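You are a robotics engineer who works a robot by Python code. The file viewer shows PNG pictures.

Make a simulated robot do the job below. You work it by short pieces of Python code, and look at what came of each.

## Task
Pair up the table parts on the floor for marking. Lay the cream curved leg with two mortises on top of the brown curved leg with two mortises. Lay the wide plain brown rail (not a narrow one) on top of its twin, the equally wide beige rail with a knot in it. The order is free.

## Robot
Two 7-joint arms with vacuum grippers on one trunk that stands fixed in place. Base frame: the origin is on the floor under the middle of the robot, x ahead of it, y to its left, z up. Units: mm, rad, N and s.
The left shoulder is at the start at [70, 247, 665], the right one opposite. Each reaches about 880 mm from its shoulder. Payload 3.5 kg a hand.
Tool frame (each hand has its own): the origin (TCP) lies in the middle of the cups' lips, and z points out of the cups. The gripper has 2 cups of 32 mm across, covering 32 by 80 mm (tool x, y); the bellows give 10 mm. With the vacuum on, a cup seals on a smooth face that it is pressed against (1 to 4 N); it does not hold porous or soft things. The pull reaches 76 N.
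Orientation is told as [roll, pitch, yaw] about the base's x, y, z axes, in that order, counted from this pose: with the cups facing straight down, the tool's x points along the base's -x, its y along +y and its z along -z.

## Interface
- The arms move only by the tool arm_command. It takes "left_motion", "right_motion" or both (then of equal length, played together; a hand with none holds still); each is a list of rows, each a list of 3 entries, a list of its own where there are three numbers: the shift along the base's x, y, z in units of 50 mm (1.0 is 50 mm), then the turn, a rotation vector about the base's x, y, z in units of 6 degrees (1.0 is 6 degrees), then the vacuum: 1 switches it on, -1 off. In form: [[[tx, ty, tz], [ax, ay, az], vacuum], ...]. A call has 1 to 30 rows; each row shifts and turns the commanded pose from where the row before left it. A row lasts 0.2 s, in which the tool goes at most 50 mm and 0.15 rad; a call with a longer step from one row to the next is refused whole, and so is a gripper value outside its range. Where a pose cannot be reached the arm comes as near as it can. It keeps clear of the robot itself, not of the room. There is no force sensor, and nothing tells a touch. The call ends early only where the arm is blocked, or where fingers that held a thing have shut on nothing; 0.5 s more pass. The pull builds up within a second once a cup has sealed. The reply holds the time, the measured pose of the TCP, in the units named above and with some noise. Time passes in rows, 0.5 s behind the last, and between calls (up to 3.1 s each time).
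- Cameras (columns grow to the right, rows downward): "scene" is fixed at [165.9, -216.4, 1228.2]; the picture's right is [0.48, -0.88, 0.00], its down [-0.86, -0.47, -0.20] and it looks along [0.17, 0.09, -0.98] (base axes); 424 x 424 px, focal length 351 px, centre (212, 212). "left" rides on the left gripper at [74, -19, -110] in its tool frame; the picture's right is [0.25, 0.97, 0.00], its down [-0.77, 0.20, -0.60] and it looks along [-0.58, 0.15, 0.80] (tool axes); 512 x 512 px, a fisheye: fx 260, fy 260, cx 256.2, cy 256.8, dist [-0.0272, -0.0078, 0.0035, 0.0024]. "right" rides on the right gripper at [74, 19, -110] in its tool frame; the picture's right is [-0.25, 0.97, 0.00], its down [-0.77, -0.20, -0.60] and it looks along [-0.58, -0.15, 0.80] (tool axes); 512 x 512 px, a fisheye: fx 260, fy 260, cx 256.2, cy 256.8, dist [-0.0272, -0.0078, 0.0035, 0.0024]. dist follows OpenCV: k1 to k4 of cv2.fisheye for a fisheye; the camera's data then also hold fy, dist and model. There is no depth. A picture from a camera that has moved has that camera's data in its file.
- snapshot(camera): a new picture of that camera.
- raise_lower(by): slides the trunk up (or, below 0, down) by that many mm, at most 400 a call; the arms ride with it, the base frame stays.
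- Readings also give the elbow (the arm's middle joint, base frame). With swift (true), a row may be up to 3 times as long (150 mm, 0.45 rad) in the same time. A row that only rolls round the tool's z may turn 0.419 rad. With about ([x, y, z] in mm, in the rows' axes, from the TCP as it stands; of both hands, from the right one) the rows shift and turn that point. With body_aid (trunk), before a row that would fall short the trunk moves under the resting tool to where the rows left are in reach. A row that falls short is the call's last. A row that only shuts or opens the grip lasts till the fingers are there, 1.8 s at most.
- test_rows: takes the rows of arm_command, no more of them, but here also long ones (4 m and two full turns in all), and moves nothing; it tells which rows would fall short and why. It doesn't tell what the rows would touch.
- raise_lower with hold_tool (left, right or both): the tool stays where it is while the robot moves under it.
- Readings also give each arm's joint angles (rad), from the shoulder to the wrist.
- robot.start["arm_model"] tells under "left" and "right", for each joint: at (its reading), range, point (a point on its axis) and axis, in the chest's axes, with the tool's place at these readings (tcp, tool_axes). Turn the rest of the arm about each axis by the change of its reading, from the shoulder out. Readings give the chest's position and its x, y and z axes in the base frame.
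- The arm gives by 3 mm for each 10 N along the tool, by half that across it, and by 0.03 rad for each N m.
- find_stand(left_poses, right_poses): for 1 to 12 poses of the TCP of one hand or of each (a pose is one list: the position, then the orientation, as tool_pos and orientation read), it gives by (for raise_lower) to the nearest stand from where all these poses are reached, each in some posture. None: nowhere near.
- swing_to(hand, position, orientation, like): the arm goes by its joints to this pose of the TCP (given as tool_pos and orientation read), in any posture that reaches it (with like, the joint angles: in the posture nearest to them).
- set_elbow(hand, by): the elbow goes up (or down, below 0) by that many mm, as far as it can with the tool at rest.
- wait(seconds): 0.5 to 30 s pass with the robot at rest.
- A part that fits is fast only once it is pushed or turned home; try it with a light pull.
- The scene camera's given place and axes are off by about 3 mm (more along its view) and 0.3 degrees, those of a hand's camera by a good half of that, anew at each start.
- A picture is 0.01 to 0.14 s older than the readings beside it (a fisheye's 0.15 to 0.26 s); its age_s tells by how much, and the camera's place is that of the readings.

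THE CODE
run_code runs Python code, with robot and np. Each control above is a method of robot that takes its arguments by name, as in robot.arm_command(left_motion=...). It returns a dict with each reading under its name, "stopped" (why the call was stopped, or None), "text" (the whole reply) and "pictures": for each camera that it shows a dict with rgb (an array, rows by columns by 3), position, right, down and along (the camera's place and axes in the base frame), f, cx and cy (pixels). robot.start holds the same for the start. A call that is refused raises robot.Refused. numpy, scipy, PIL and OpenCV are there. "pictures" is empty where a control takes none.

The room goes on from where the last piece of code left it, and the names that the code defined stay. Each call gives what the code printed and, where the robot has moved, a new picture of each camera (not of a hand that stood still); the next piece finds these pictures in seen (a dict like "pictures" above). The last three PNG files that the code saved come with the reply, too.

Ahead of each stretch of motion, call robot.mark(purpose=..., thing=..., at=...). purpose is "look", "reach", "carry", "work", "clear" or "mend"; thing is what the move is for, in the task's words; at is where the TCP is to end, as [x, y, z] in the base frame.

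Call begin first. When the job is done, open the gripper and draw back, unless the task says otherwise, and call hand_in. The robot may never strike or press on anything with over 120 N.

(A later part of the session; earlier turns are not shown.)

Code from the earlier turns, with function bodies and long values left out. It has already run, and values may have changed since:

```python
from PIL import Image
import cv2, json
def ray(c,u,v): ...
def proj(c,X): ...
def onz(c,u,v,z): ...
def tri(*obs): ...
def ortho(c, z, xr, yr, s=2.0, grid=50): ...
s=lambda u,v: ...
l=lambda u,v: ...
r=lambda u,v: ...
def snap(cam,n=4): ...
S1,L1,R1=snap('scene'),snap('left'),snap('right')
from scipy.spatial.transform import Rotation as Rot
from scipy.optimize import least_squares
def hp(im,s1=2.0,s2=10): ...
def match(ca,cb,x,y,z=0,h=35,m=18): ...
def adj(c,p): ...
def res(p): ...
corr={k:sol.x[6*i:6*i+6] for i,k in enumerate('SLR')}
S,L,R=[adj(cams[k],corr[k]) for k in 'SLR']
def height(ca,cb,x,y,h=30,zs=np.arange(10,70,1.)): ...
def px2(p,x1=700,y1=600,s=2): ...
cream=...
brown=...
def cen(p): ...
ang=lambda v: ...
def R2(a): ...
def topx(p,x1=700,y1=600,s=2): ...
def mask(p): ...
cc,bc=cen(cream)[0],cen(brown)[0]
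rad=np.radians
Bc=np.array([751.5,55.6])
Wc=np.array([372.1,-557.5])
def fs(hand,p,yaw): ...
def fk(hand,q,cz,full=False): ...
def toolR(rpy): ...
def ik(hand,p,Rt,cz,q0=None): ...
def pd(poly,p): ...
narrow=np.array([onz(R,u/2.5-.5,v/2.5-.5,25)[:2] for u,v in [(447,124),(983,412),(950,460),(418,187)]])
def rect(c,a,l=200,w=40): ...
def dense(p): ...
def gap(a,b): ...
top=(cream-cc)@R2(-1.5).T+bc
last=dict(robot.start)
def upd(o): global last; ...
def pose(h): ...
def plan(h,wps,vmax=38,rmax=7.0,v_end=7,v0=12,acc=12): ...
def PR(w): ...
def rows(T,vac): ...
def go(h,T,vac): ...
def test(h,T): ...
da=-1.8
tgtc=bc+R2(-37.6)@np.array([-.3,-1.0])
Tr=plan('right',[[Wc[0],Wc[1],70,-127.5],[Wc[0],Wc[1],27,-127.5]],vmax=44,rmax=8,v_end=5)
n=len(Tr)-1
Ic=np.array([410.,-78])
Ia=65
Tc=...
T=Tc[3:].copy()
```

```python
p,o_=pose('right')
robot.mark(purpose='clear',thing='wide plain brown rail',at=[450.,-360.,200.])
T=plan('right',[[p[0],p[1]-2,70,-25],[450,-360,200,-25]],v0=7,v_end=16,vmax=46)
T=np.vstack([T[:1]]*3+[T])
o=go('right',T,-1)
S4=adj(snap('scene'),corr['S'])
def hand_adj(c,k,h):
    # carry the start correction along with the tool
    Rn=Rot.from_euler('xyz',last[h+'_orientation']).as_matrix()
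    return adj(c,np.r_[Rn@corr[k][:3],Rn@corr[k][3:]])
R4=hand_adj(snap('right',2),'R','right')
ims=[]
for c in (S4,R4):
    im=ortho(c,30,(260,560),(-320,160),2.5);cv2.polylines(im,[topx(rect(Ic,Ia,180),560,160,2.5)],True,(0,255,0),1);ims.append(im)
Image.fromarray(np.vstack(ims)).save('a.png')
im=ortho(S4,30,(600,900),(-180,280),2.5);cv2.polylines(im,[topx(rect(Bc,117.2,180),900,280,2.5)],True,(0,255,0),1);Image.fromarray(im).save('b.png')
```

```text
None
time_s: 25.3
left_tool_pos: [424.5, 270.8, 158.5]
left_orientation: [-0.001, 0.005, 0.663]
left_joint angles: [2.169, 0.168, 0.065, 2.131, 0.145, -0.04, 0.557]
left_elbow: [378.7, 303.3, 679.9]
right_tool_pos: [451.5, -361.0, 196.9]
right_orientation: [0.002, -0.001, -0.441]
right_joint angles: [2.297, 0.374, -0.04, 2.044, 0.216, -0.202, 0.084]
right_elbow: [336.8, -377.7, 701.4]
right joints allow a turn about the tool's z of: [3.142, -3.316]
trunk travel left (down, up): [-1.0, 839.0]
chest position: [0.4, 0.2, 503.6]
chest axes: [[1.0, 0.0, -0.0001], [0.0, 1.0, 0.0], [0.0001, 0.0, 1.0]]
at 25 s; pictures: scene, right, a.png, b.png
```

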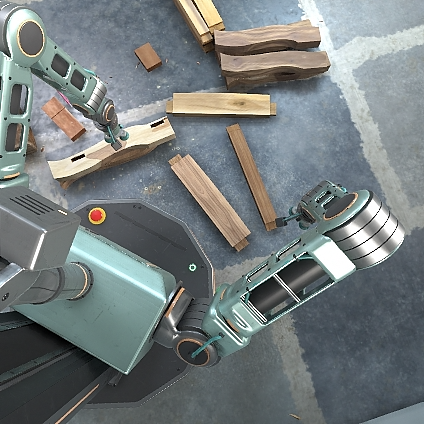

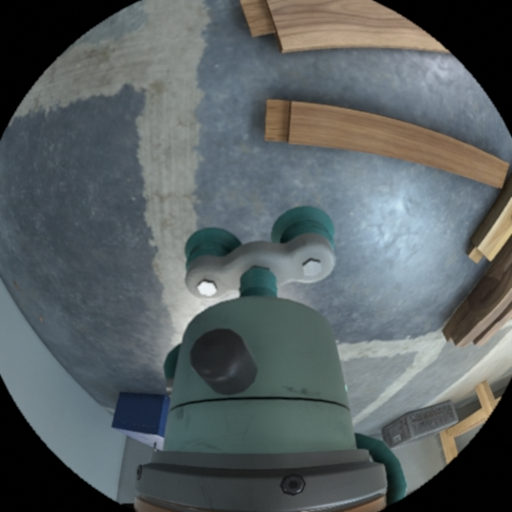

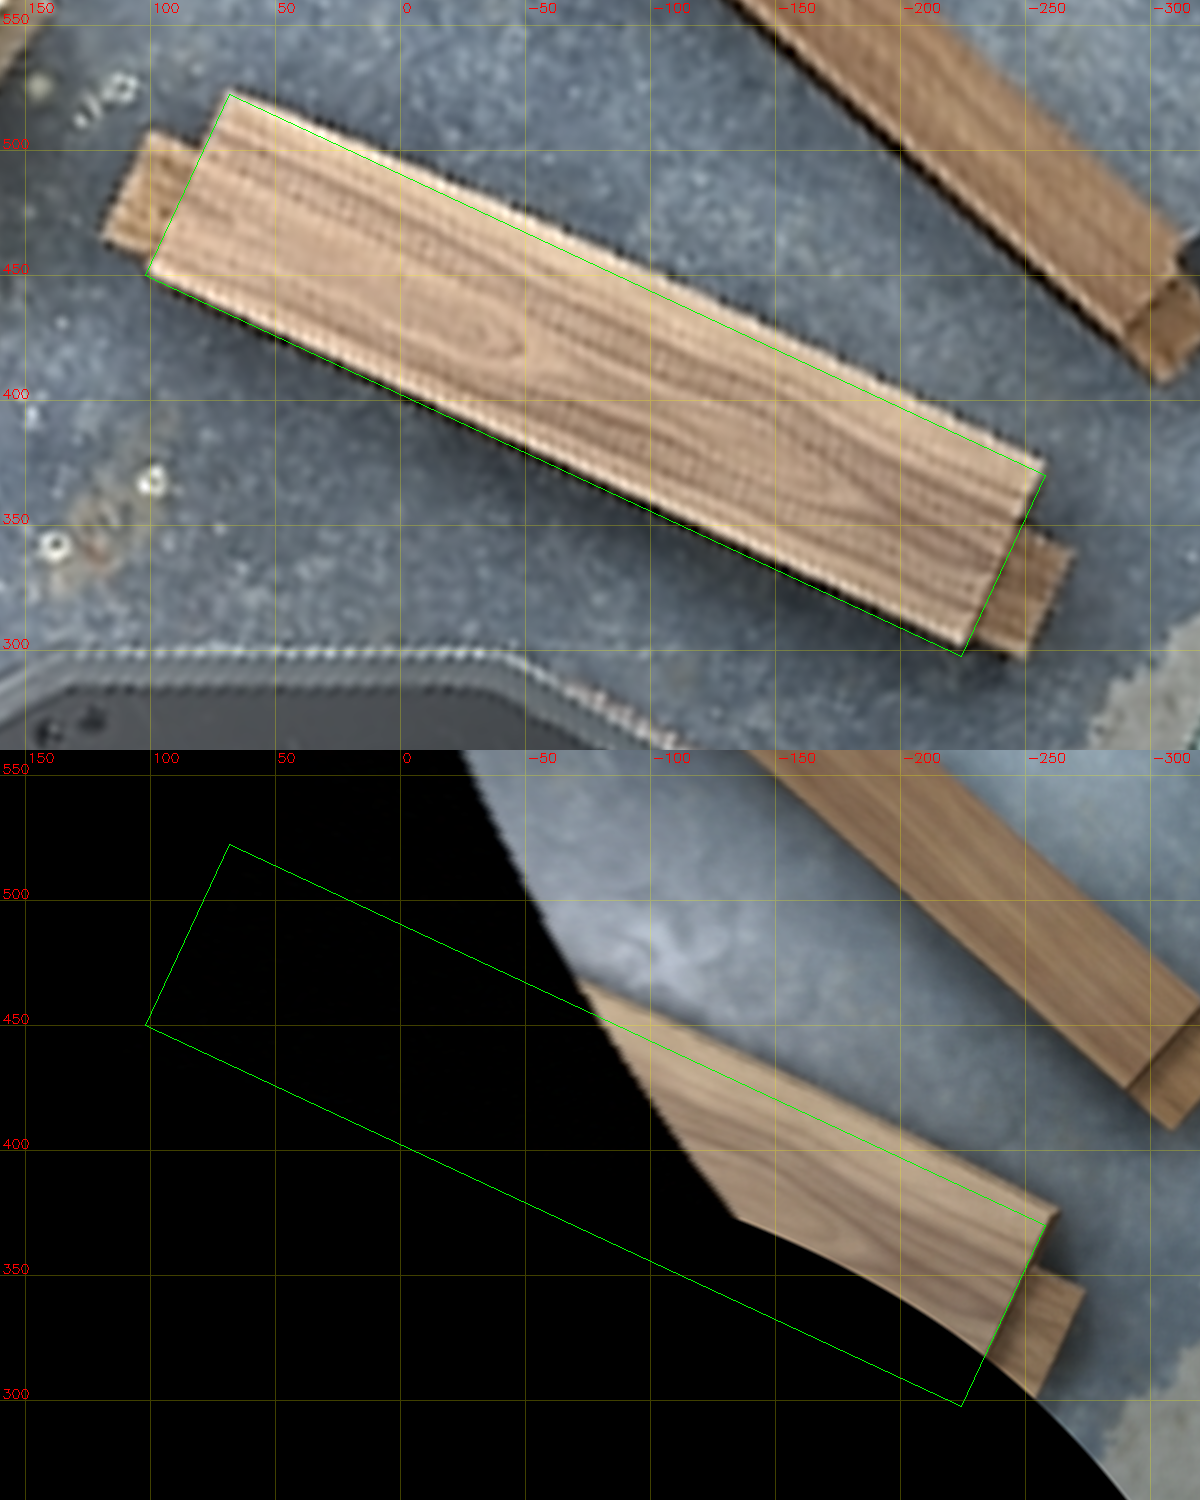

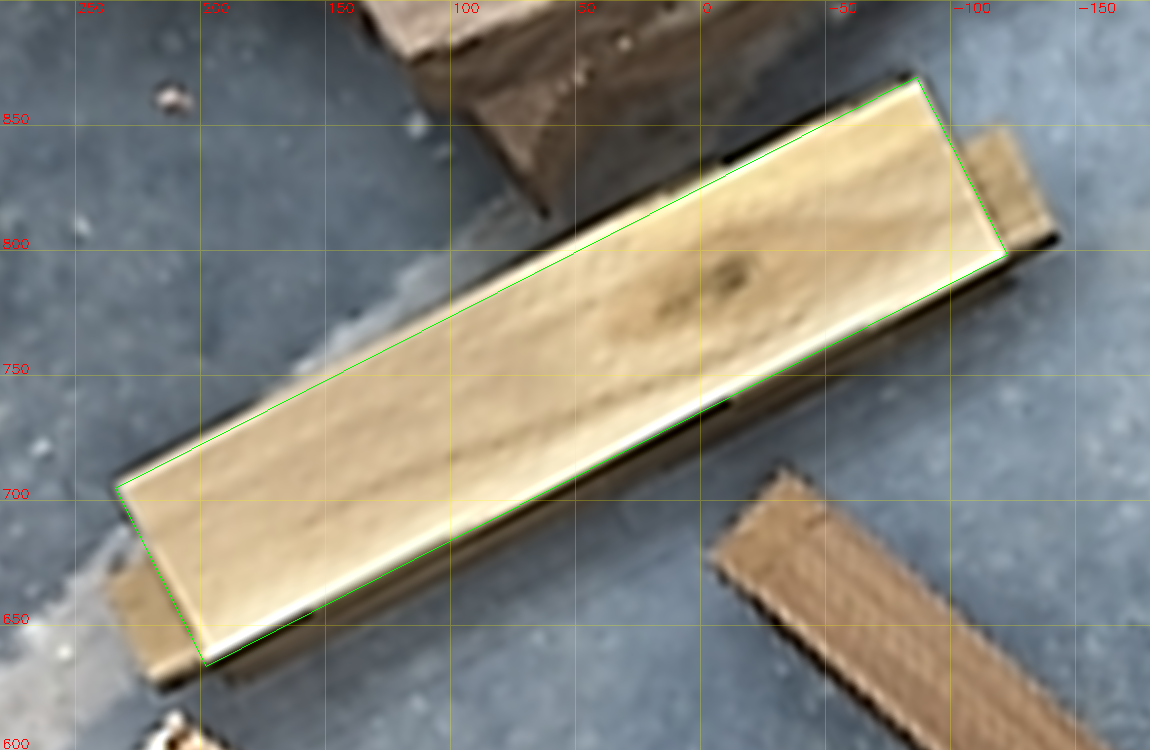

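```python
for x,y in [(860,90),(880,40),(910,-20),(940,-80),(970,-140)]:
    print(x,y,height(S4,L,x,y,28,np.arange(50,170,2.)),height(S4,R,x,y,28,np.arange(50,170,2.)))
ims=[]
for z in (40,80,120):
    im=ortho(S4,z,(700,1050),(-280,280),1.4);cv2.polylines(im,[topx(rect(Bc,117.2,200),1050,280,1.4)],True,(0,255,0),1)
    im2=ortho(L,z,(700,1050),(-280,280),1.4);cv2.polylines(im2,[topx(rect(Bc,117.2,200),1050,280,1.4)],True,(0,255,0),1);ims.append(np.hstack([im,im2]))
Image.fromarray(np.vstack(ims)).save('a.png')
Ic=np.array([413.,-78.4]);Ia=65.4
for t,w in [(80,12),(90,12),(95,12),(100,10),(100,12),(105,10)]:
    g=Ic+R2(Ia)@[t,w];f=Bc+R2(117.2)@[t,w]
    print(t,w,g.round(1),f.round(1),ik('left',np.r_[f,57],toolR([0,0,rad(27.2)]),505)[0].round(2))
    test('left',plan('left',[[*g,100,Ia-90],[*g,27,Ia-90],[*g,120,Ia-90],[*f,140,27.2],[*f,55,27.2]],vmax=48,rmax=8))
```

```text
860 90 (np.float64(80.0), np.float64(0.9)) (np.float64(78.0), np.float64(0.87))
880 40 (np.float64(80.0), np.float64(0.9)) (np.float64(80.0), np.float64(0.87))
910 -20 (np.float64(80.0), np.float64(0.88)) (np.float64(78.0), np.float64(0.7))
940 -80 (np.float64(78.0), np.float64(0.87)) (np.float64(78.0), np.float64(0.77))
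970 -140 (np.float64(80.0), np.float64(0.52)) (np.float64(78.0), np.float64(0.83))
80 12 [435.4  -0.7] [704.3 121.3] [ 1.27 -0.19 -0.06  0.18 -0.   -1.09  0.67]
24 left hand would fall short: row 24 (row 24: the arm is stretched; short by 8.0 mm and 0.0 rad; no clear posture reaches the last pose from here; it does with the tool turned by [0.244, -0.471, 0.0] rad about the base axes; with body_aid the robot looks for a place from which the rows are in reach)
90 12 [439.6   8.4] [699.7 130.2] [ 1.35 -0.18  0.01  0.35  0.09 -1.    0.57]
24 every row is in reach
95 12 [441.6  13. ] [697.4 134.6] [ 1.39 -0.17  0.04  0.42  0.12 -0.96  0.54]
24 every row is in reach
100 10 [445.5  16.7] [696.9 140. ] [ 1.4  -0.16  0.05  0.45  0.13 -0.95  0.52]
24 every row is in reach
100 12 [443.7  17.5] [695.1 139.1] [ 1.41 -0.16  0.06  0.48  0.14 -0.93  0.52]
24 every row is in reach
105 10 [447.6  21.2] [694.6 144.4] [ 1.42 -0.15  0.07  0.5   0.15 -0.92  0.5 ]
24 every row is in reach
at 25 s; pictures: scene, a.png
```

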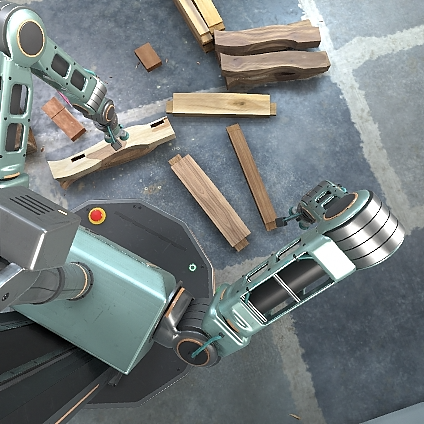

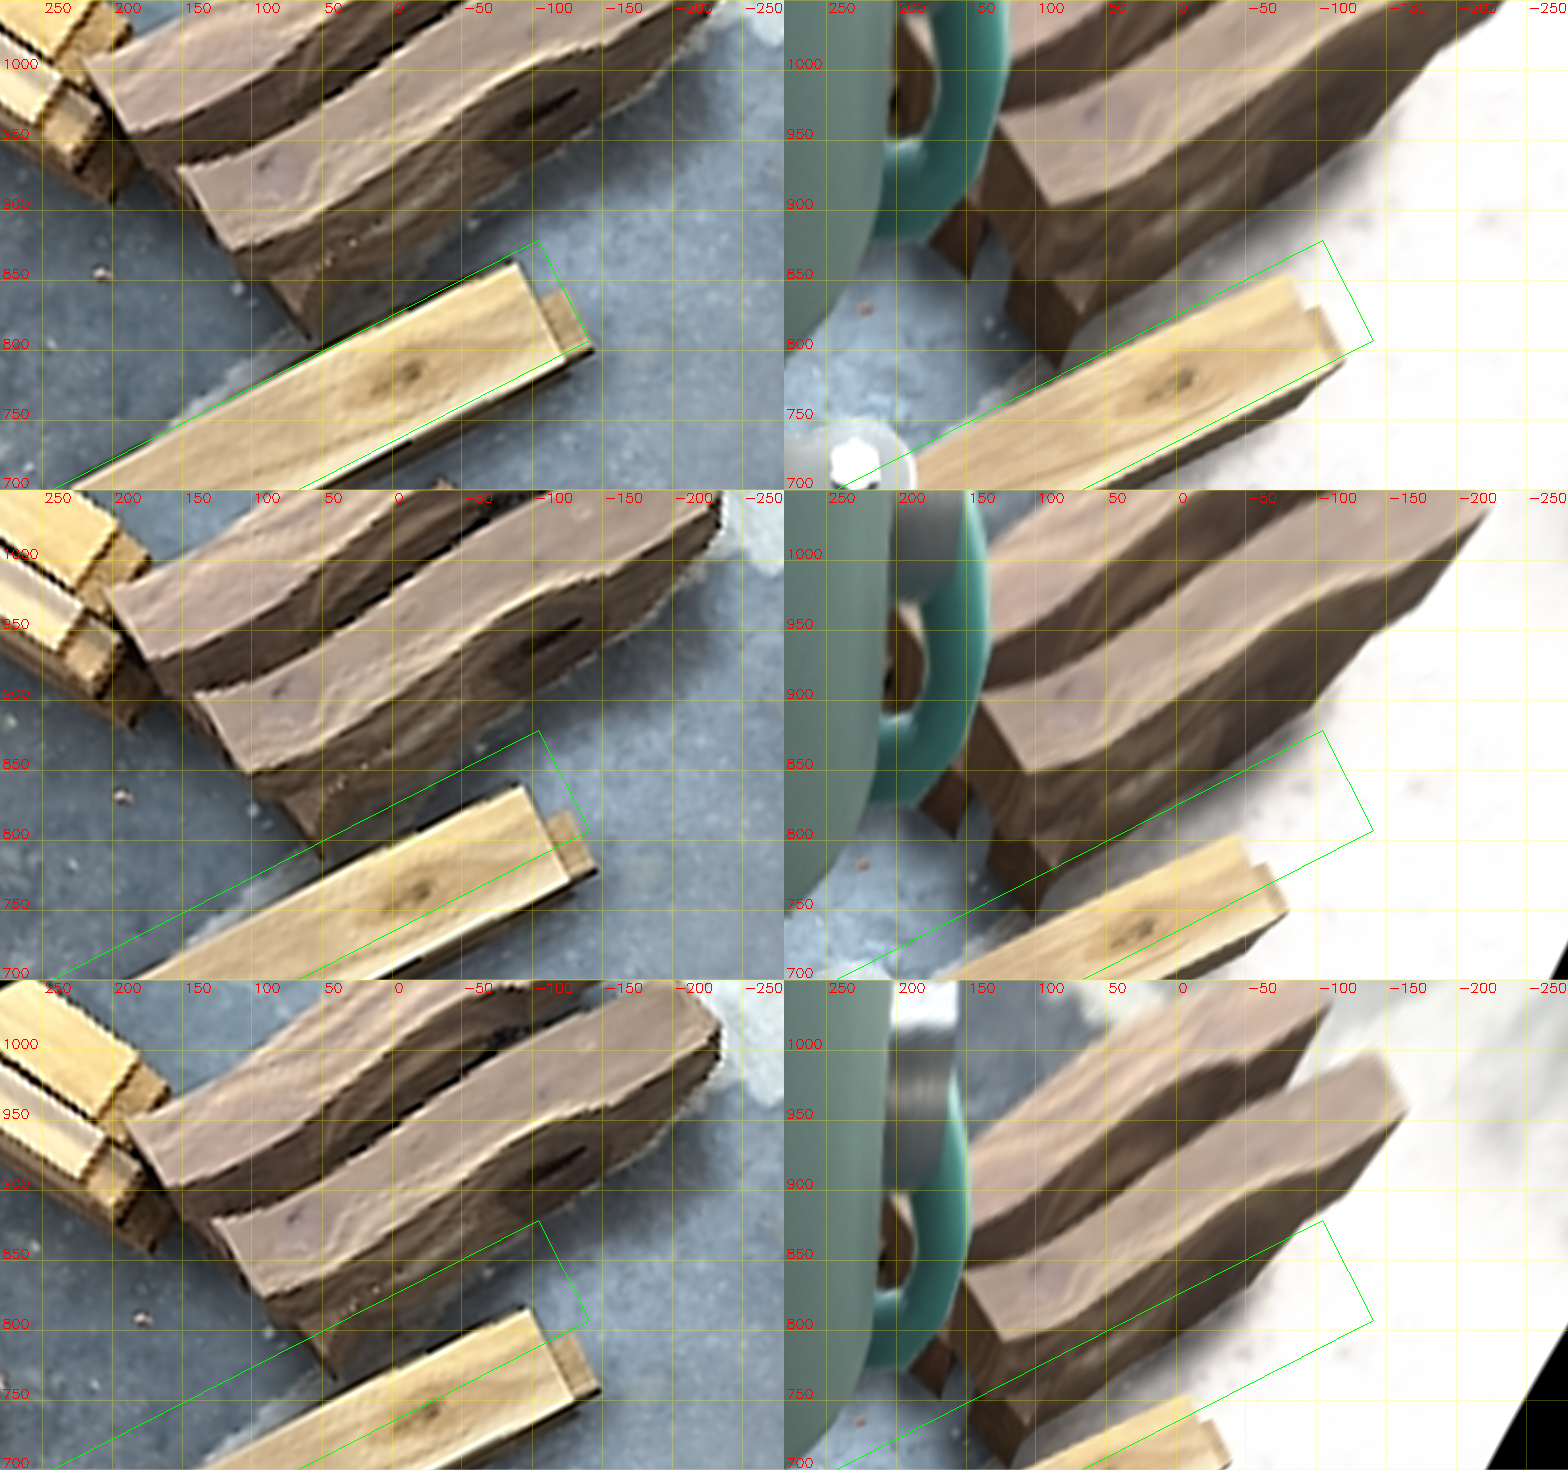

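```python
tw=np.array([100,10.]);g=Ic+R2(Ia)@tw;f=Bc+R2(117.2)@tw
robot.mark(purpose='reach',thing='wide plain brown rail',at=[float(g[0]),float(g[1]),30.])
T=plan('left',[[*g,70,Ia-90],[*g,27,Ia-90]],vmax=44,rmax=8,v_end=5);n=len(T)-1;print(T[:,:4].round(0))
o=go('left',T,[-1]*(n-2)+[1,1])
```

```text
[[424. 271. 158.  38.]
 [425. 263. 158.  36.]
 [427. 247. 158.  32.]
 [429. 222. 157.  26.]
 [431. 193. 155.  19.]
 [433. 163. 152.  11.]
 [436. 133. 148.   4.]
 [438. 104. 141.  -3.]
 [441.  74. 131. -10.]
 [443.  44. 116. -18.]
 [445.  21.  91. -23.]
 [446.  17.  64. -25.]
 [446.  17.  44. -25.]
 [446.  17.  32. -25.]
 [446.  17.  27. -25.]]
None
time_s: 28.4
left_tool_pos: [445.9, 15.1, 30.8]
left_orientation: [0.0, 0.0, -0.43]
left_joint angles: [1.7, -0.246, 0.508, 1.585, 0.475, -0.113, -0.176]
left_elbow: [415.3, 145.4, 519.1]
right_tool_pos: [451.2, -360.6, 197.1]
right_orientation: [0.002, -0.003, -0.441]
right_joint angles: [2.3, 0.372, -0.038, 2.047, 0.22, -0.204, 0.087]
right_elbow: [336.8, -377.7, 701.4]
left joints allow a turn about the tool's z of: [2.967, -3.665]
trunk travel left (down, up): [-1.0, 839.0]
chest position: [-0.4, -0.3, 502.0]
chest axes: [[1.0, 0.0002, 0.0008], [-0.0002, 1.0, 0.0003], [-0.0008, -0.0003, 1.0]]
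at 28 s; pictures: scene, left
```

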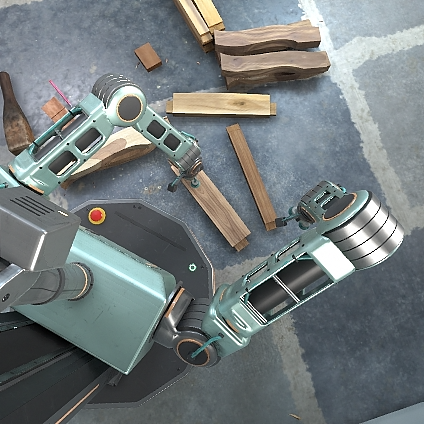

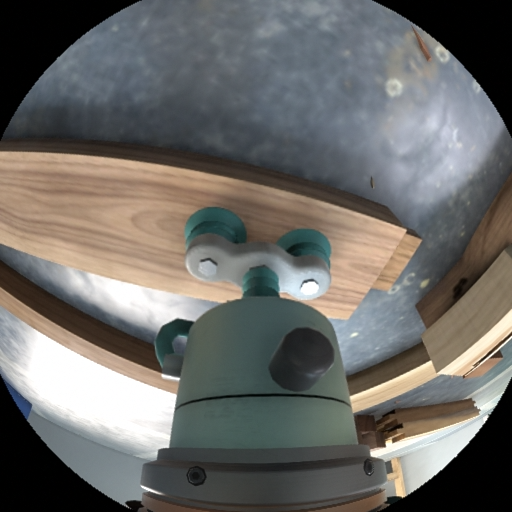

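```python
gp,gor=pose('left')
tw=R2(-Ia)@(gp[:2]-Ic);f=Bc+R2(117.2)@tw;print(tw,f)
Lg=hand_adj(snap('left',2),'L','left');Sg=adj(snap('scene'),corr['S']);Rg=hand_adj(snap('right',2),'R','right')
robot.mark(purpose='carry',thing='wide plain brown rail',at=[float(f[0]),float(f[1]),60.])
T=plan('left',[[gp[0],gp[1],90,Ia-90]],v0=5,acc=5,v_end=9);print(T[:,:4].round(0))
o=go('left',T,1)
```

```text
[98.70921426  9.00838609] [698.3680167  139.27587675]
[[446.  15.  31. -25.]
 [446.  15.  35. -25.]
 [446.  15.  44. -25.]
 [446.  15.  57. -25.]
 [446.  15.  71. -25.]
 [446.  15.  82. -25.]
 [446.  15.  90. -25.]]
None
time_s: 30.0
left_tool_pos: [449.4, 15.6, 85.7]
left_orientation: [0.014, 0.002, -0.431]
left_joint angles: [1.848, -0.229, 0.565, 1.702, 0.501, -0.154, -0.131]
left_elbow: [407.4, 148.5, 571.0]
right_tool_pos: [451.3, -360.6, 196.7]
right_orientation: [0.0, -0.001, -0.441]
right_joint angles: [2.302, 0.372, -0.04, 2.047, 0.22, -0.204, 0.087]
right_elbow: [337.3, -379.9, 702.0]
left joints allow a turn about the tool's z of: [1.222, -3.491]
trunk travel left (down, up): [-1.0, 839.0]
chest position: [0.4, -0.3, 502.5]
chest axes: [[1.0, 0.0, -0.0004], [0.0, 1.0, 0.0003], [0.0004, -0.0003, 1.0]]
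at 30 s; pictures: scene, left
```

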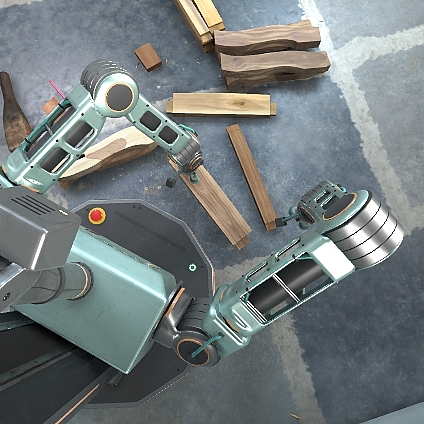

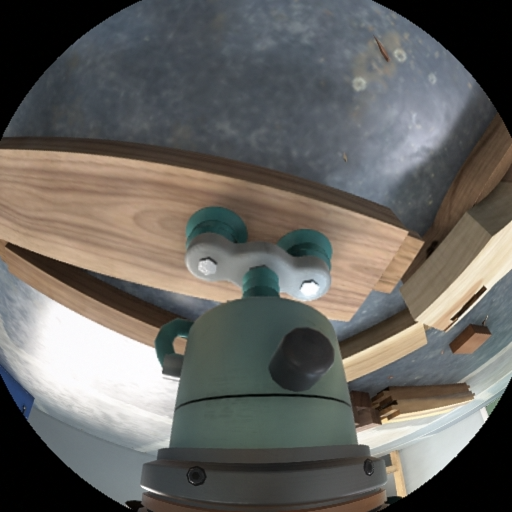

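```python
T=plan('left',[[490,30,130,-16],[660,115,135,21],[*f,88,27.2]],vmax=32,rmax=6,v0=8,acc=8,v_end=6)
for w in T:
    c=w[:2]-R2(w[3]+90)@tw;rc=rect(c,w[3]+90)
    print(w[:4].round(0),np.round([gap(rc,narrow),gap(rc,top),gap(rc,brown),np.linalg.norm(dense(rc)-[451,-360],axis=1).min()]))
test('left',T)
ok=all(w[2]-30>100 or gap(rect(w[:2]-R2(w[3]+90)@tw,w[3]+90),top)>20 for w in T)
if ok:
    o=go('left',T,1)
    Sx=adj(snap('scene'),corr['S']);Lx=hand_adj(snap('left',2),'L','left')
    z=pose('left')[0][2];ims=[]
    for c,zz in ((Sx,z-2),(Lx,z-1),(Lx,30)):
        im=ortho(c,zz,(600,900),(-180,280),1.8);cv2.polylines(im,[topx(rect(Bc,117.2,180),900,280,1.8)],True,(0,255,0),1);ims.append(im)
    Image.fromarray(np.vstack(ims)).save('b.png')
```

```text
[449.  16.  86. -25.] [ 51.  52.  67. 117.]
[453.  17.  92. -24.] [ 44.  49.  64. 111.]
[461.  19. 104. -22.] [ 32.  42.  57. 102.]
[475.  24. 121. -19.] [12. 31. 46. 91.]
[499.  34. 131. -14.] [-22.  12.  26.  95.]
[524.  45. 132.  -8.] [-22.  -4.   8. 112.]
[548.  56. 133.  -3.] [-21. -14.  -5. 130.]
[573.  68. 134.   3.] [-22. -22. -14. 166.]
[598.  81. 134.   8.] [-18. -24. -20. 212.]
[623.  95. 135.  14.] [-20. -16. -17. 265.]
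[649. 109. 135.  19.] [-16.  -3.  -9. 320.]
[671. 122. 130.  23.] [ -4.  13.  -1. 364.]
[683. 129. 115.  25.] [ 11.  23.   7. 389.]
[691. 134. 102.  26.] [ 23.  30.  14. 404.]
[696. 138.  93.  27.] [ 31.  35.  19. 413.]
[698. 139.  88.  27.] [ 35.  37.  21. 418.]
15 every row is in reach
None
time_s: 33.6
left_tool_pos: [694.5, 139.7, 88.2]
left_orientation: [-0.014, 0.003, 0.474]
left_joint angles: [1.504, -0.124, 0.351, 0.571, 0.536, -0.85, 0.154]
left_elbow: [420.3, 193.7, 449.7]
right_tool_pos: [451.4, -360.6, 196.5]
right_orientation: [0.0, -0.001, -0.441]
right_joint angles: [2.302, 0.372, -0.04, 2.047, 0.22, -0.204, 0.087]
right_elbow: [337.3, -379.9, 702.0]
left joints allow a turn about the tool's z of: [4.363, -3.142]
trunk travel left (down, up): [-1.0, 839.0]
chest position: [0.5, -0.3, 502.6]
chest axes: [[1.0, 0.0, -0.0008], [0.0, 1.0, 0.0002], [0.0008, -0.0002, 1.0]]
at 34 s; pictures: scene, left, b.png
```

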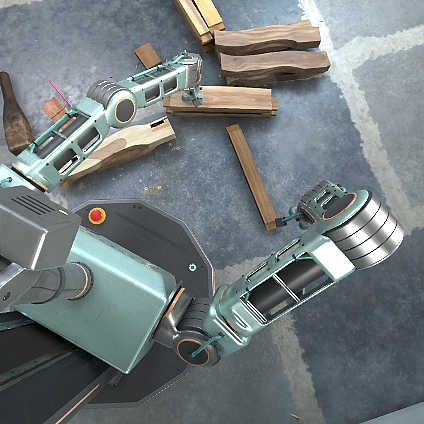

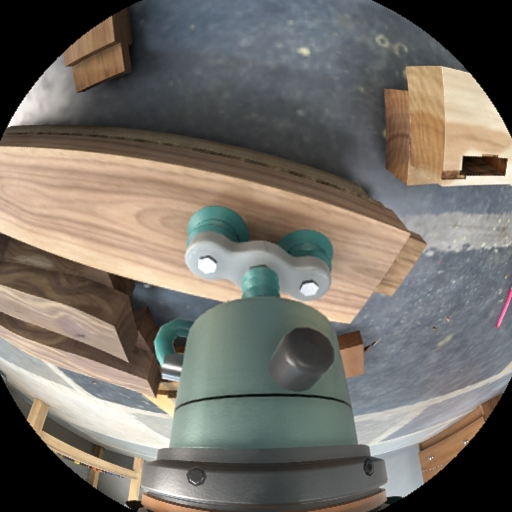

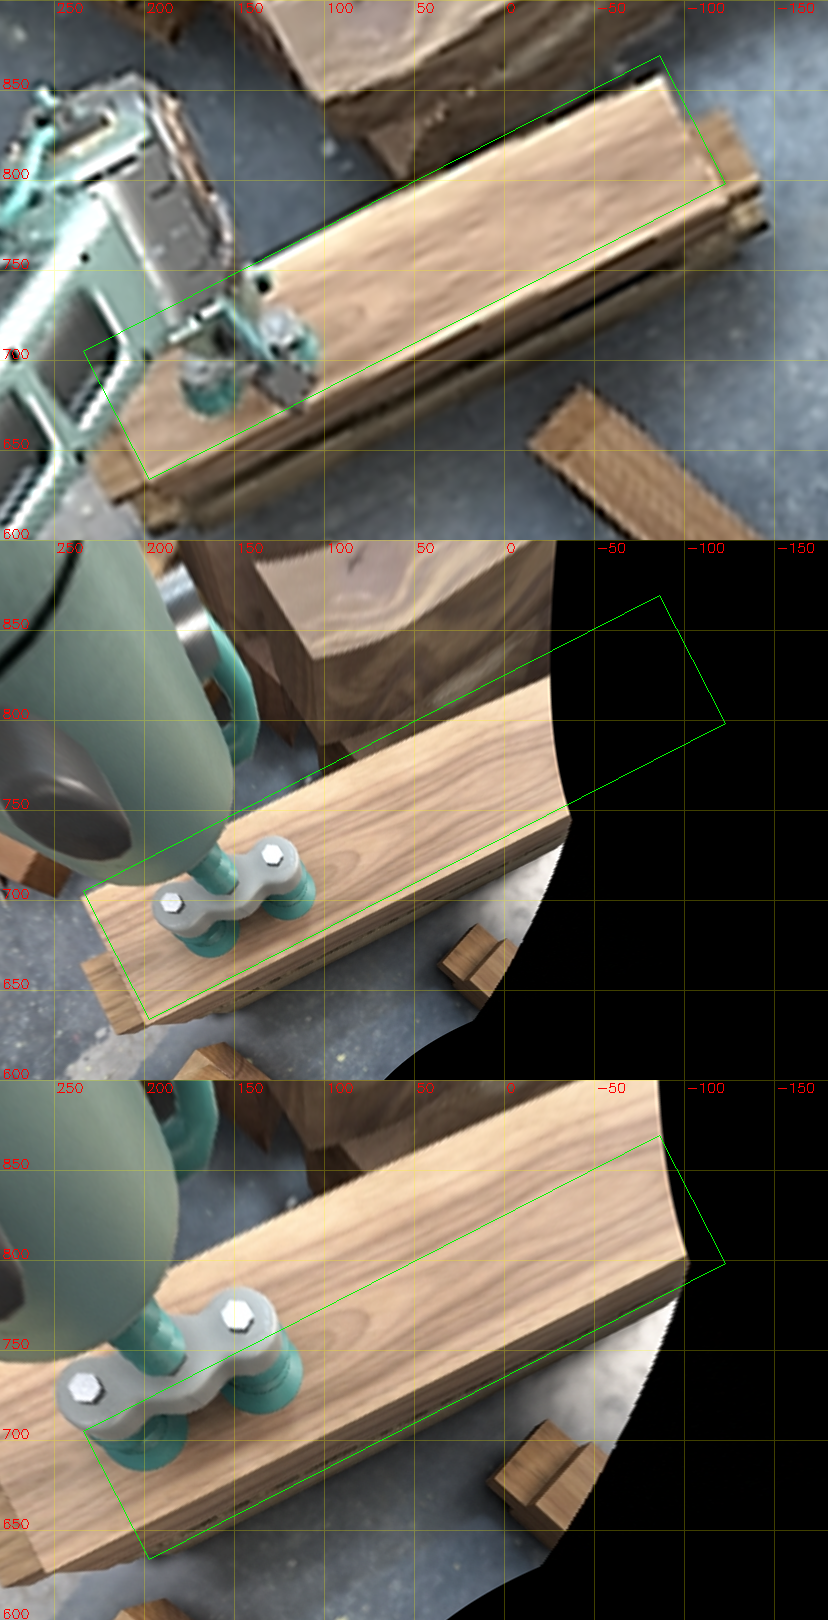

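```python
from scipy.ndimage import map_coordinates
def railpose(refcam,cur,p0,umin=-40):
    U,V=np.meshgrid(np.arange(umin,178,1.5),np.arange(-38,38.1,1.5));Pl=np.c_[U.ravel(),V.ravel(),0*U.ravel()]
    W0=Rot.from_euler('z',rad(Ia)).apply(Pl)+[*Ic,30]
    uv=proj(refcam,W0)
    keep=~((uv[:,0]>176)&(uv[:,0]<340)&(uv[:,1]>198))&(np.hypot(uv[:,0]-256,uv[:,1]-256)<268)&(uv[:,0]>6)
    Pl=Pl[keep];uv=uv[keep];p=np.array(p0,float)
    for s1 in (3,1.5,.8):
        A=hp(refcam['rgb'],s1,s1*4);B=hp(cur['rgb'],s1,s1*4)
        a=map_coordinates(A,uv[:,::-1].T,order=1)
        def rs(p):
            W=Rot.from_euler('xyz',rad(p[3:])).apply(Pl)+p[:3];return map_coordinates(B,proj(cur,W)[:,::-1].T,order=1)-a
        so=least_squares(rs,p,loss='soft_l1',f_scale=1.,diff_step=None);p=so.x
    return p,np.corrcoef(a,a+so.fun)[0,1]
p6,cq=railpose(Lg,Lx,[747,55,87,0,0,116.5]);print(p6.round(2),cq)
Rx=hand_adj(snap('right',2),'R','right')
C=Rot.from_euler('xyz',rad(p6[3:])).apply([[180,40,0],[180,-40,0],[-180,-40,0],[-180,40,0]])+p6[:3];print(C.round(1))
print([height(Sx,Rx,x,y,22,np.arange(65,105,1.)) for x,y in [(820,-95),(790,-30),(760,30)]])
ims=[]
for c in (Sx,Rx):
    im=ortho(c,C[2:,2].mean(),(600,900),(-180,280),2.2);cv2.polylines(im,[topx(rect(Bc,117.2,180),900,280,2.2)],True,(0,255,0),1);cv2.polylines(im,[topx(C[:,:2],900,280,2.2)],True,(255,0,0),1);ims.append(im)
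Image.fromarray(np.vstack(ims)).save('b.png')
```

```text
[ 7.4829e+02  5.5450e+01  8.1100e+01 -1.2000e-01 -2.4700e+00  1.1757e+02] 0.9555103509620317
[[ 629.6  196.4   88.8]
 [ 700.5  233.4   88.9]
 [ 867.   -85.5   73.4]
 [ 796.1 -122.5   73.3]]
[(np.float64(72.0), np.float64(0.47)), (np.float64(77.0), np.float64(nan)), (np.float64(65.0), np.float64(nan))]
at 34 s; pictures: b.png
```

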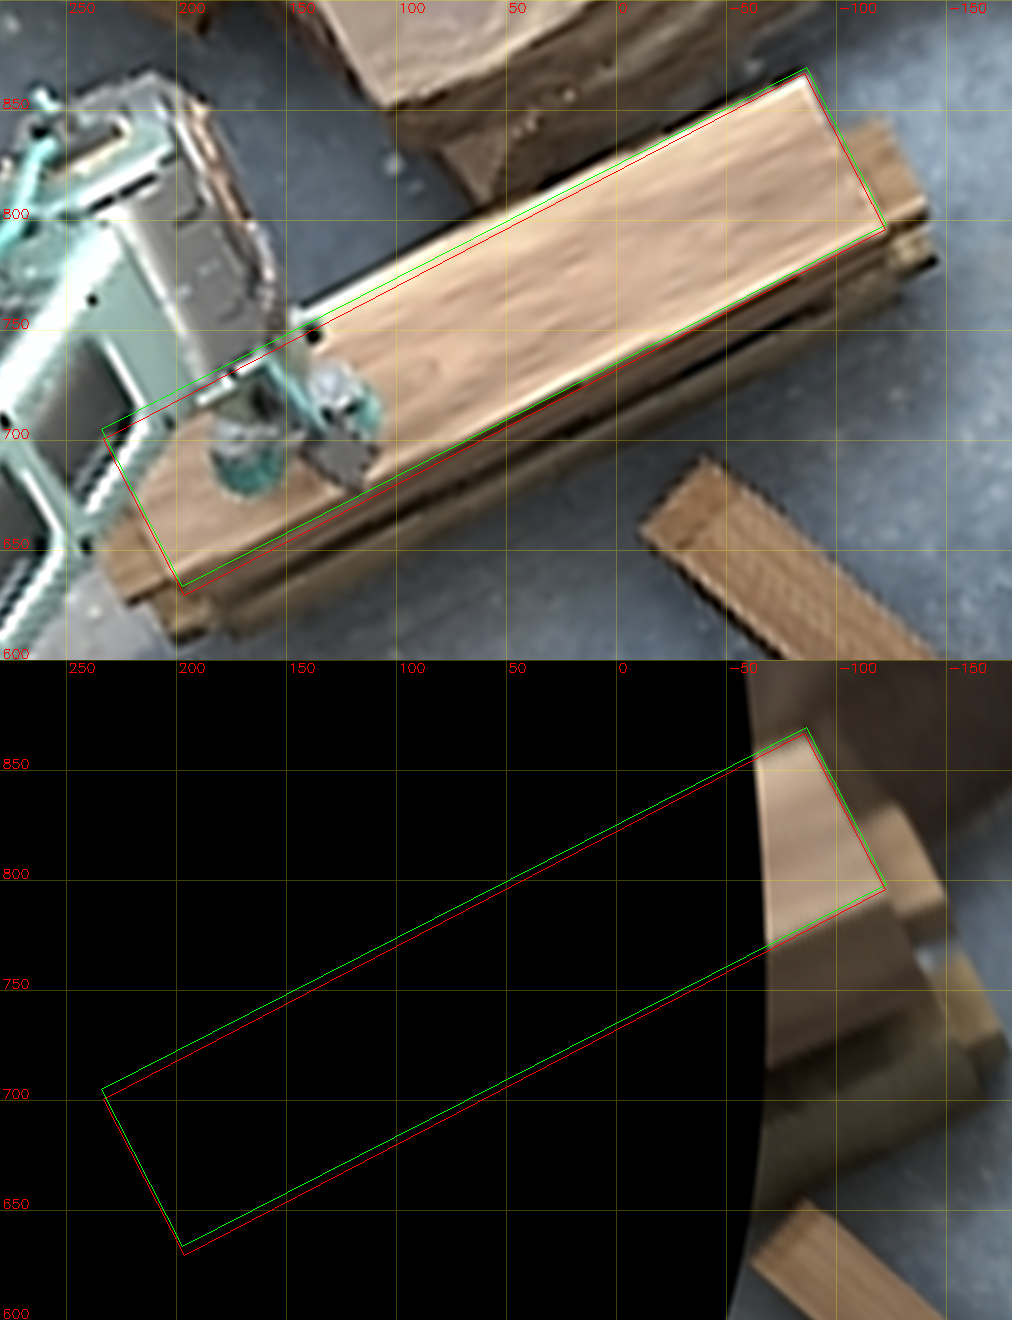

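```python
p,o_=pose('left')
tl=np.degrees((Rot.from_euler('xyz',o_)*Rot.from_euler('z',o_[2]).inv()).as_rotvec()[:2])
T=plan('left',[[p[0]+3.2,p[1]+.4,77,27.0,tl[0],tl[1]],[p[0]+3.2,p[1]+.6,57,27.0]],vmax=7,v0=6,v_end=3,acc=4);print(T.round(1));test('left',T)
o=go('left',T,1)
Sx=adj(snap('scene'),corr['S']);Lx=hand_adj(snap('left',2),'L','left')
p6,cq=railpose(Lg,Lx,[751,55,60,0,0,117.2]);print(p6.round(2),cq)
im=ortho(Sx,60,(600,900),(-180,280),2.2);cv2.polylines(im,[topx(rect(Bc,117.2,180),900,280,2.2)],True,(0,255,0),1);Image.fromarray(im).save('b.png')
```

```text
[[ 6.945e+02  1.397e+02  8.820e+01  2.720e+01 -8.000e-01 -2.000e-01]
 [ 6.964e+02  1.399e+02  8.330e+01  2.710e+01 -8.000e-01 -2.000e-01]
 [ 6.977e+02  1.401e+02  7.720e+01  2.700e+01 -8.000e-01 -2.000e-01]
 [ 6.977e+02  1.402e+02  7.100e+01  2.700e+01 -7.000e-01 -2.000e-01]
 [ 6.977e+02  1.403e+02  6.480e+01  2.700e+01 -4.000e-01 -1.000e-01]
 [ 6.977e+02  1.403e+02  5.970e+01  2.700e+01 -2.000e-01 -0.000e+00]
 [ 6.977e+02  1.403e+02  5.700e+01  2.700e+01 -0.000e+00  0.000e+00]]
6 every row is in reach
None
time_s: 35.5
left_tool_pos: [701.4, 140.4, 61.1]
left_orientation: [-0.04, -0.007, 0.471]
left_joint angles: [1.339, -0.161, 0.298, 0.298, 0.513, -0.939, 0.122]
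left_elbow: [401.6, 183.1, 396.3]
right_tool_pos: [451.2, -360.7, 196.9]
right_orientation: [0.0, -0.003, -0.441]
right_joint angles: [2.293, 0.372, -0.038, 2.044, 0.218, -0.199, 0.087]
right_elbow: [342.3, -378.4, 703.9]
left joints allow a turn about the tool's z of: [4.014, -2.793]
trunk travel left (down, up): [-1.0, 839.0]
chest position: [-1.4, 0.1, 506.1]
chest axes: [[1.0, -0.0001, 0.0005], [0.0001, 1.0, 0.0002], [-0.0005, -0.0002, 1.0]]
[758.2   54.31  50.18   2.72  -4.76 119.51] 0.45881611535244154
at 36 s; pictures: scene, left, b.png
```

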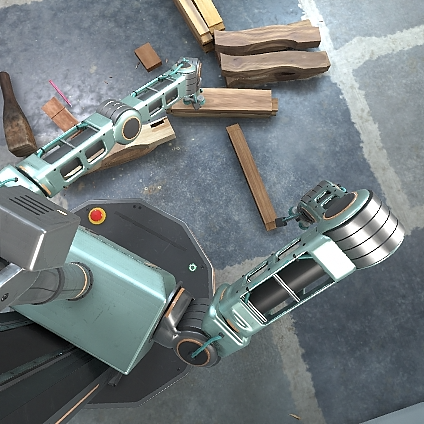

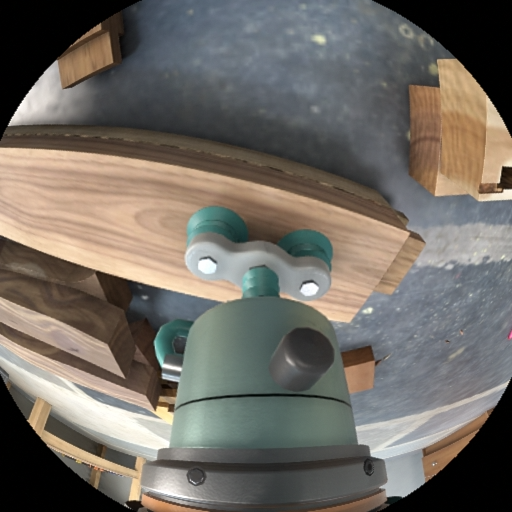

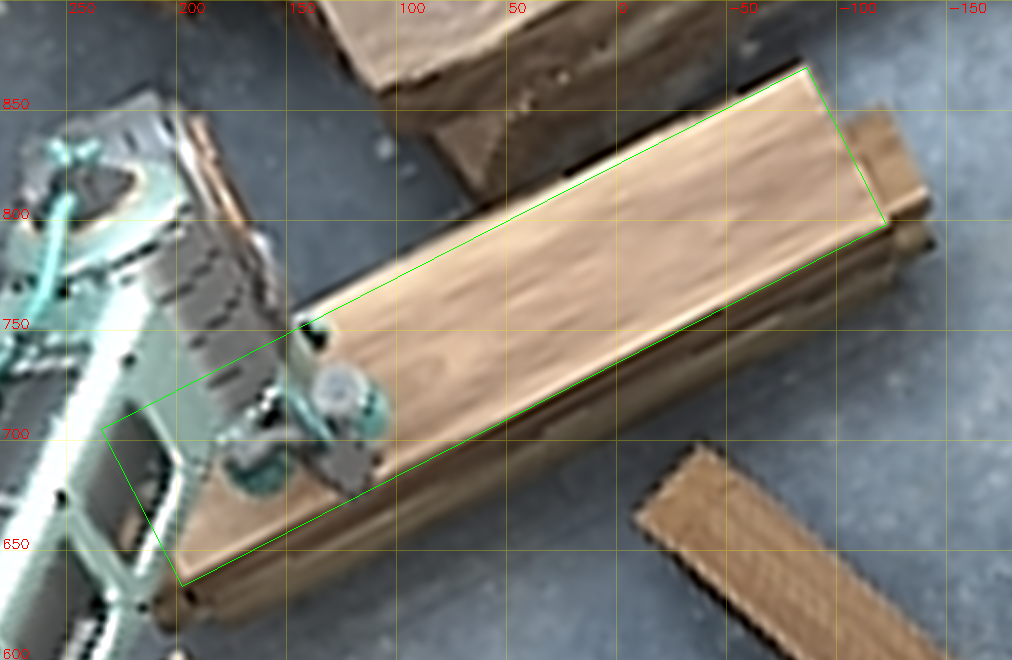

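```python
p6,cq=railpose(Lg,Lx,[755,56,57,0,-1,117.4]);print(p6.round(2),cq)
p,o_=pose('left')
tl=np.degrees((Rot.from_euler('xyz',o_)*Rot.from_euler('z',o_[2]).inv()).as_rotvec()[:2])
robot.mark(purpose='clear',thing='wide plain brown rail',at=[600.,200.,270.])
T=plan('left',[[p[0]-2,p[1]+1,105,27,*tl],[600,200,270,27,*(tl*.7)]],v0=6,acc=10,v_end=16,vmax=42)
T=np.vstack([T[:1]]*4+[T])
o=go('left',T,-1)
Sx=adj(snap('scene'),corr['S']);Lx=hand_adj(snap('left',3),'L','left')
ims=[]
for c in (Sx,Lx):
    im=ortho(c,60,(600,900),(-180,280),2.0);cv2.polylines(im,[topx(rect(Bc,117.2,180),900,280,2.0)],True,(0,255,0),1);ims.append(im)
Image.fromarray(np.vstack(ims)).save('b.png')
Image.fromarray(np.hstack([S1['rgb'],Sx['rgb']])).resize((1696,848),Image.LANCZOS).save('a.png')
im=ortho(Sx,80,(170,700),(100,600),1.6);cv2.polylines(im,[topx((cream-cc)@R2(da).T+tgtc,700,600,1.6)],True,(0,255,0),1);Image.fromarray(im).save('c.png')
print([height(Sx,Lx,x,y,22,np.arange(40,100,1.)) for x,y in [(820,-95),(790,-30),(760,30),(660,190),(560,180)]])
```

```text
[ 7.5378e+02  5.4080e+01  6.0300e+01 -3.8000e-01 -1.3000e-01  1.1732e+02] 0.9655226967003423
None
time_s: 39.2
left_tool_pos: [597.3, 199.5, 265.7]
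left_orientation: [0.01, -0.011, 0.475]
left_joint angles: [2.117, 0.223, 0.576, 1.522, 0.74, -0.56, 0.171]
left_elbow: [386.3, 307.9, 662.4]
right_tool_pos: [451.3, -360.7, 196.9]
right_orientation: [0.0, -0.001, -0.441]
right_joint angles: [2.295, 0.372, -0.038, 2.046, 0.218, -0.201, 0.087]
right_elbow: [338.2, -379.1, 699.3]
left joints allow a turn about the tool's z of: [3.84, -3.142]
trunk travel left (down, up): [-1.0, 839.0]
chest position: [-1.1, 0.2, 505.8]
chest axes: [[1.0, 0.0, -0.0003], [0.0, 1.0, 0.0001], [0.0003, -0.0001, 1.0]]
[(np.float64(56.0), np.float64(0.57)), (np.float64(58.0), np.float64(0.72)), (np.float64(74.0), np.float64(0.77)), (np.float64(64.0), np.float64(0.88)), (np.float64(83.0), np.float64(0.89))]
at 39 s; pictures: scene, left, b.png, a.png, c.png
```

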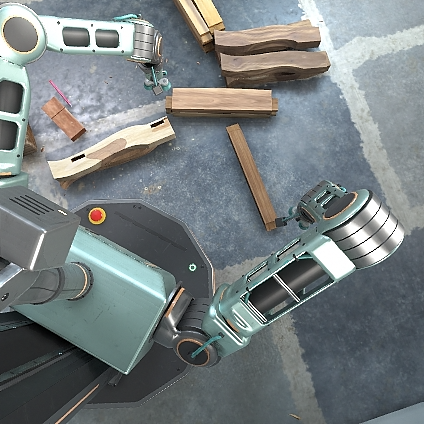

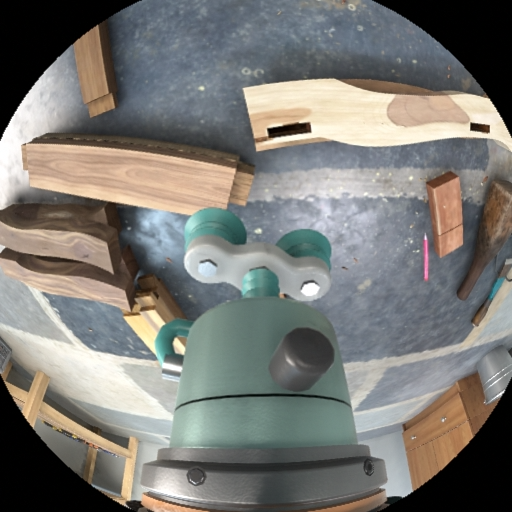

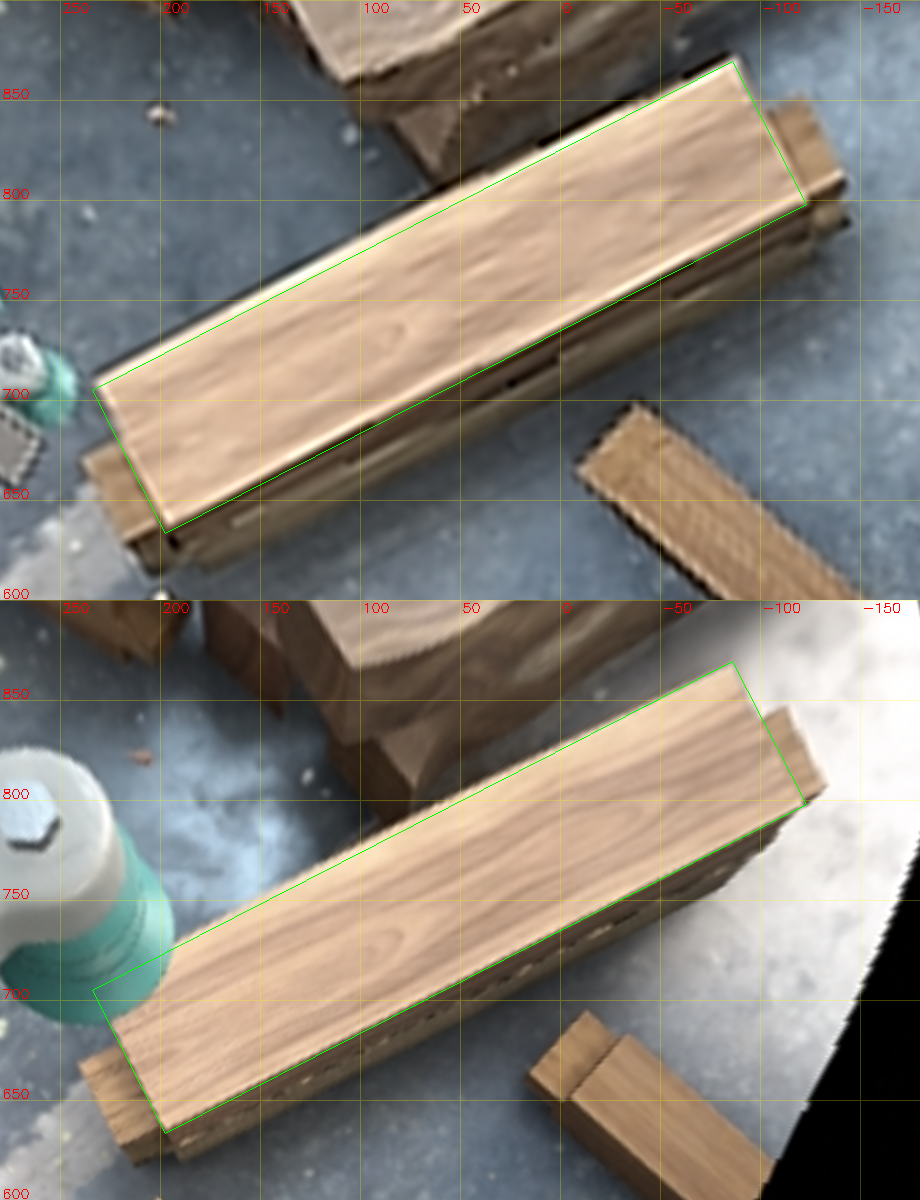

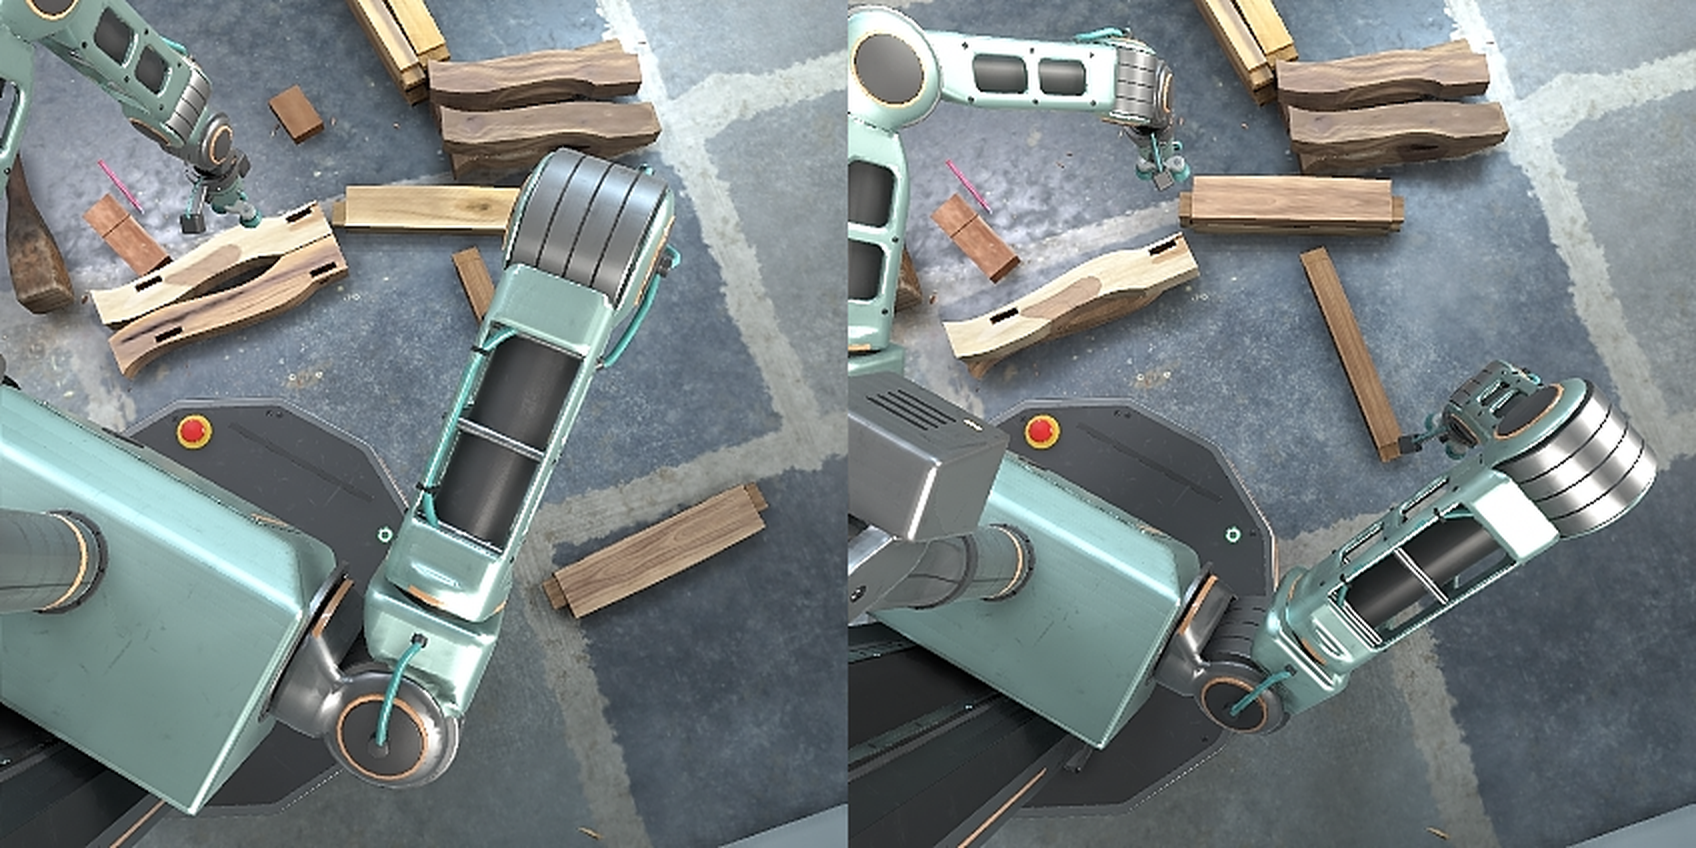

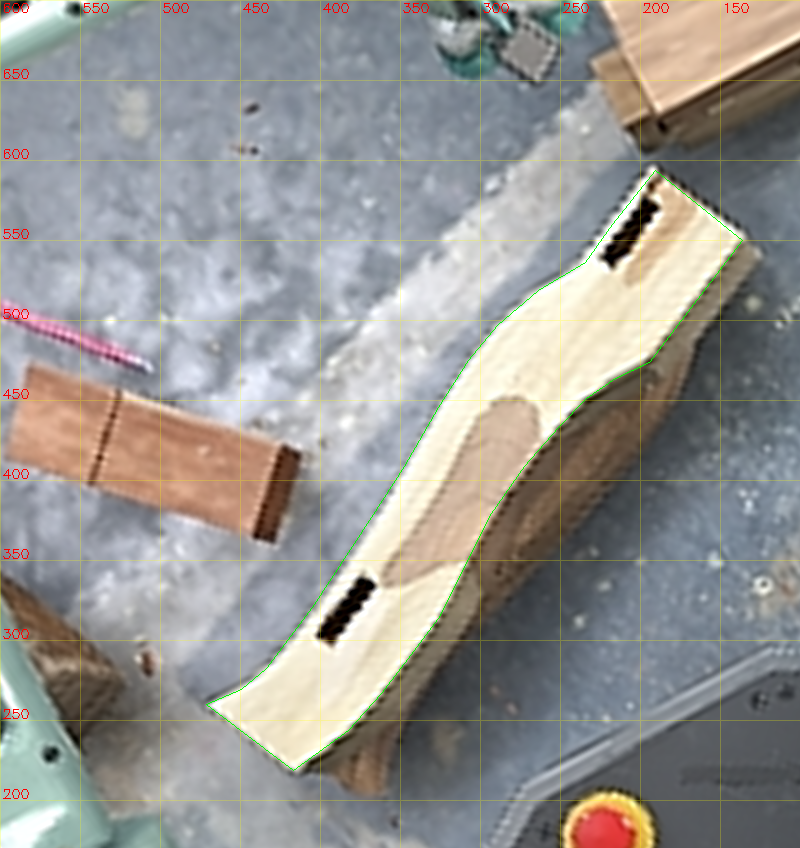

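Request:
hand_in()

```text
Handed in.
```

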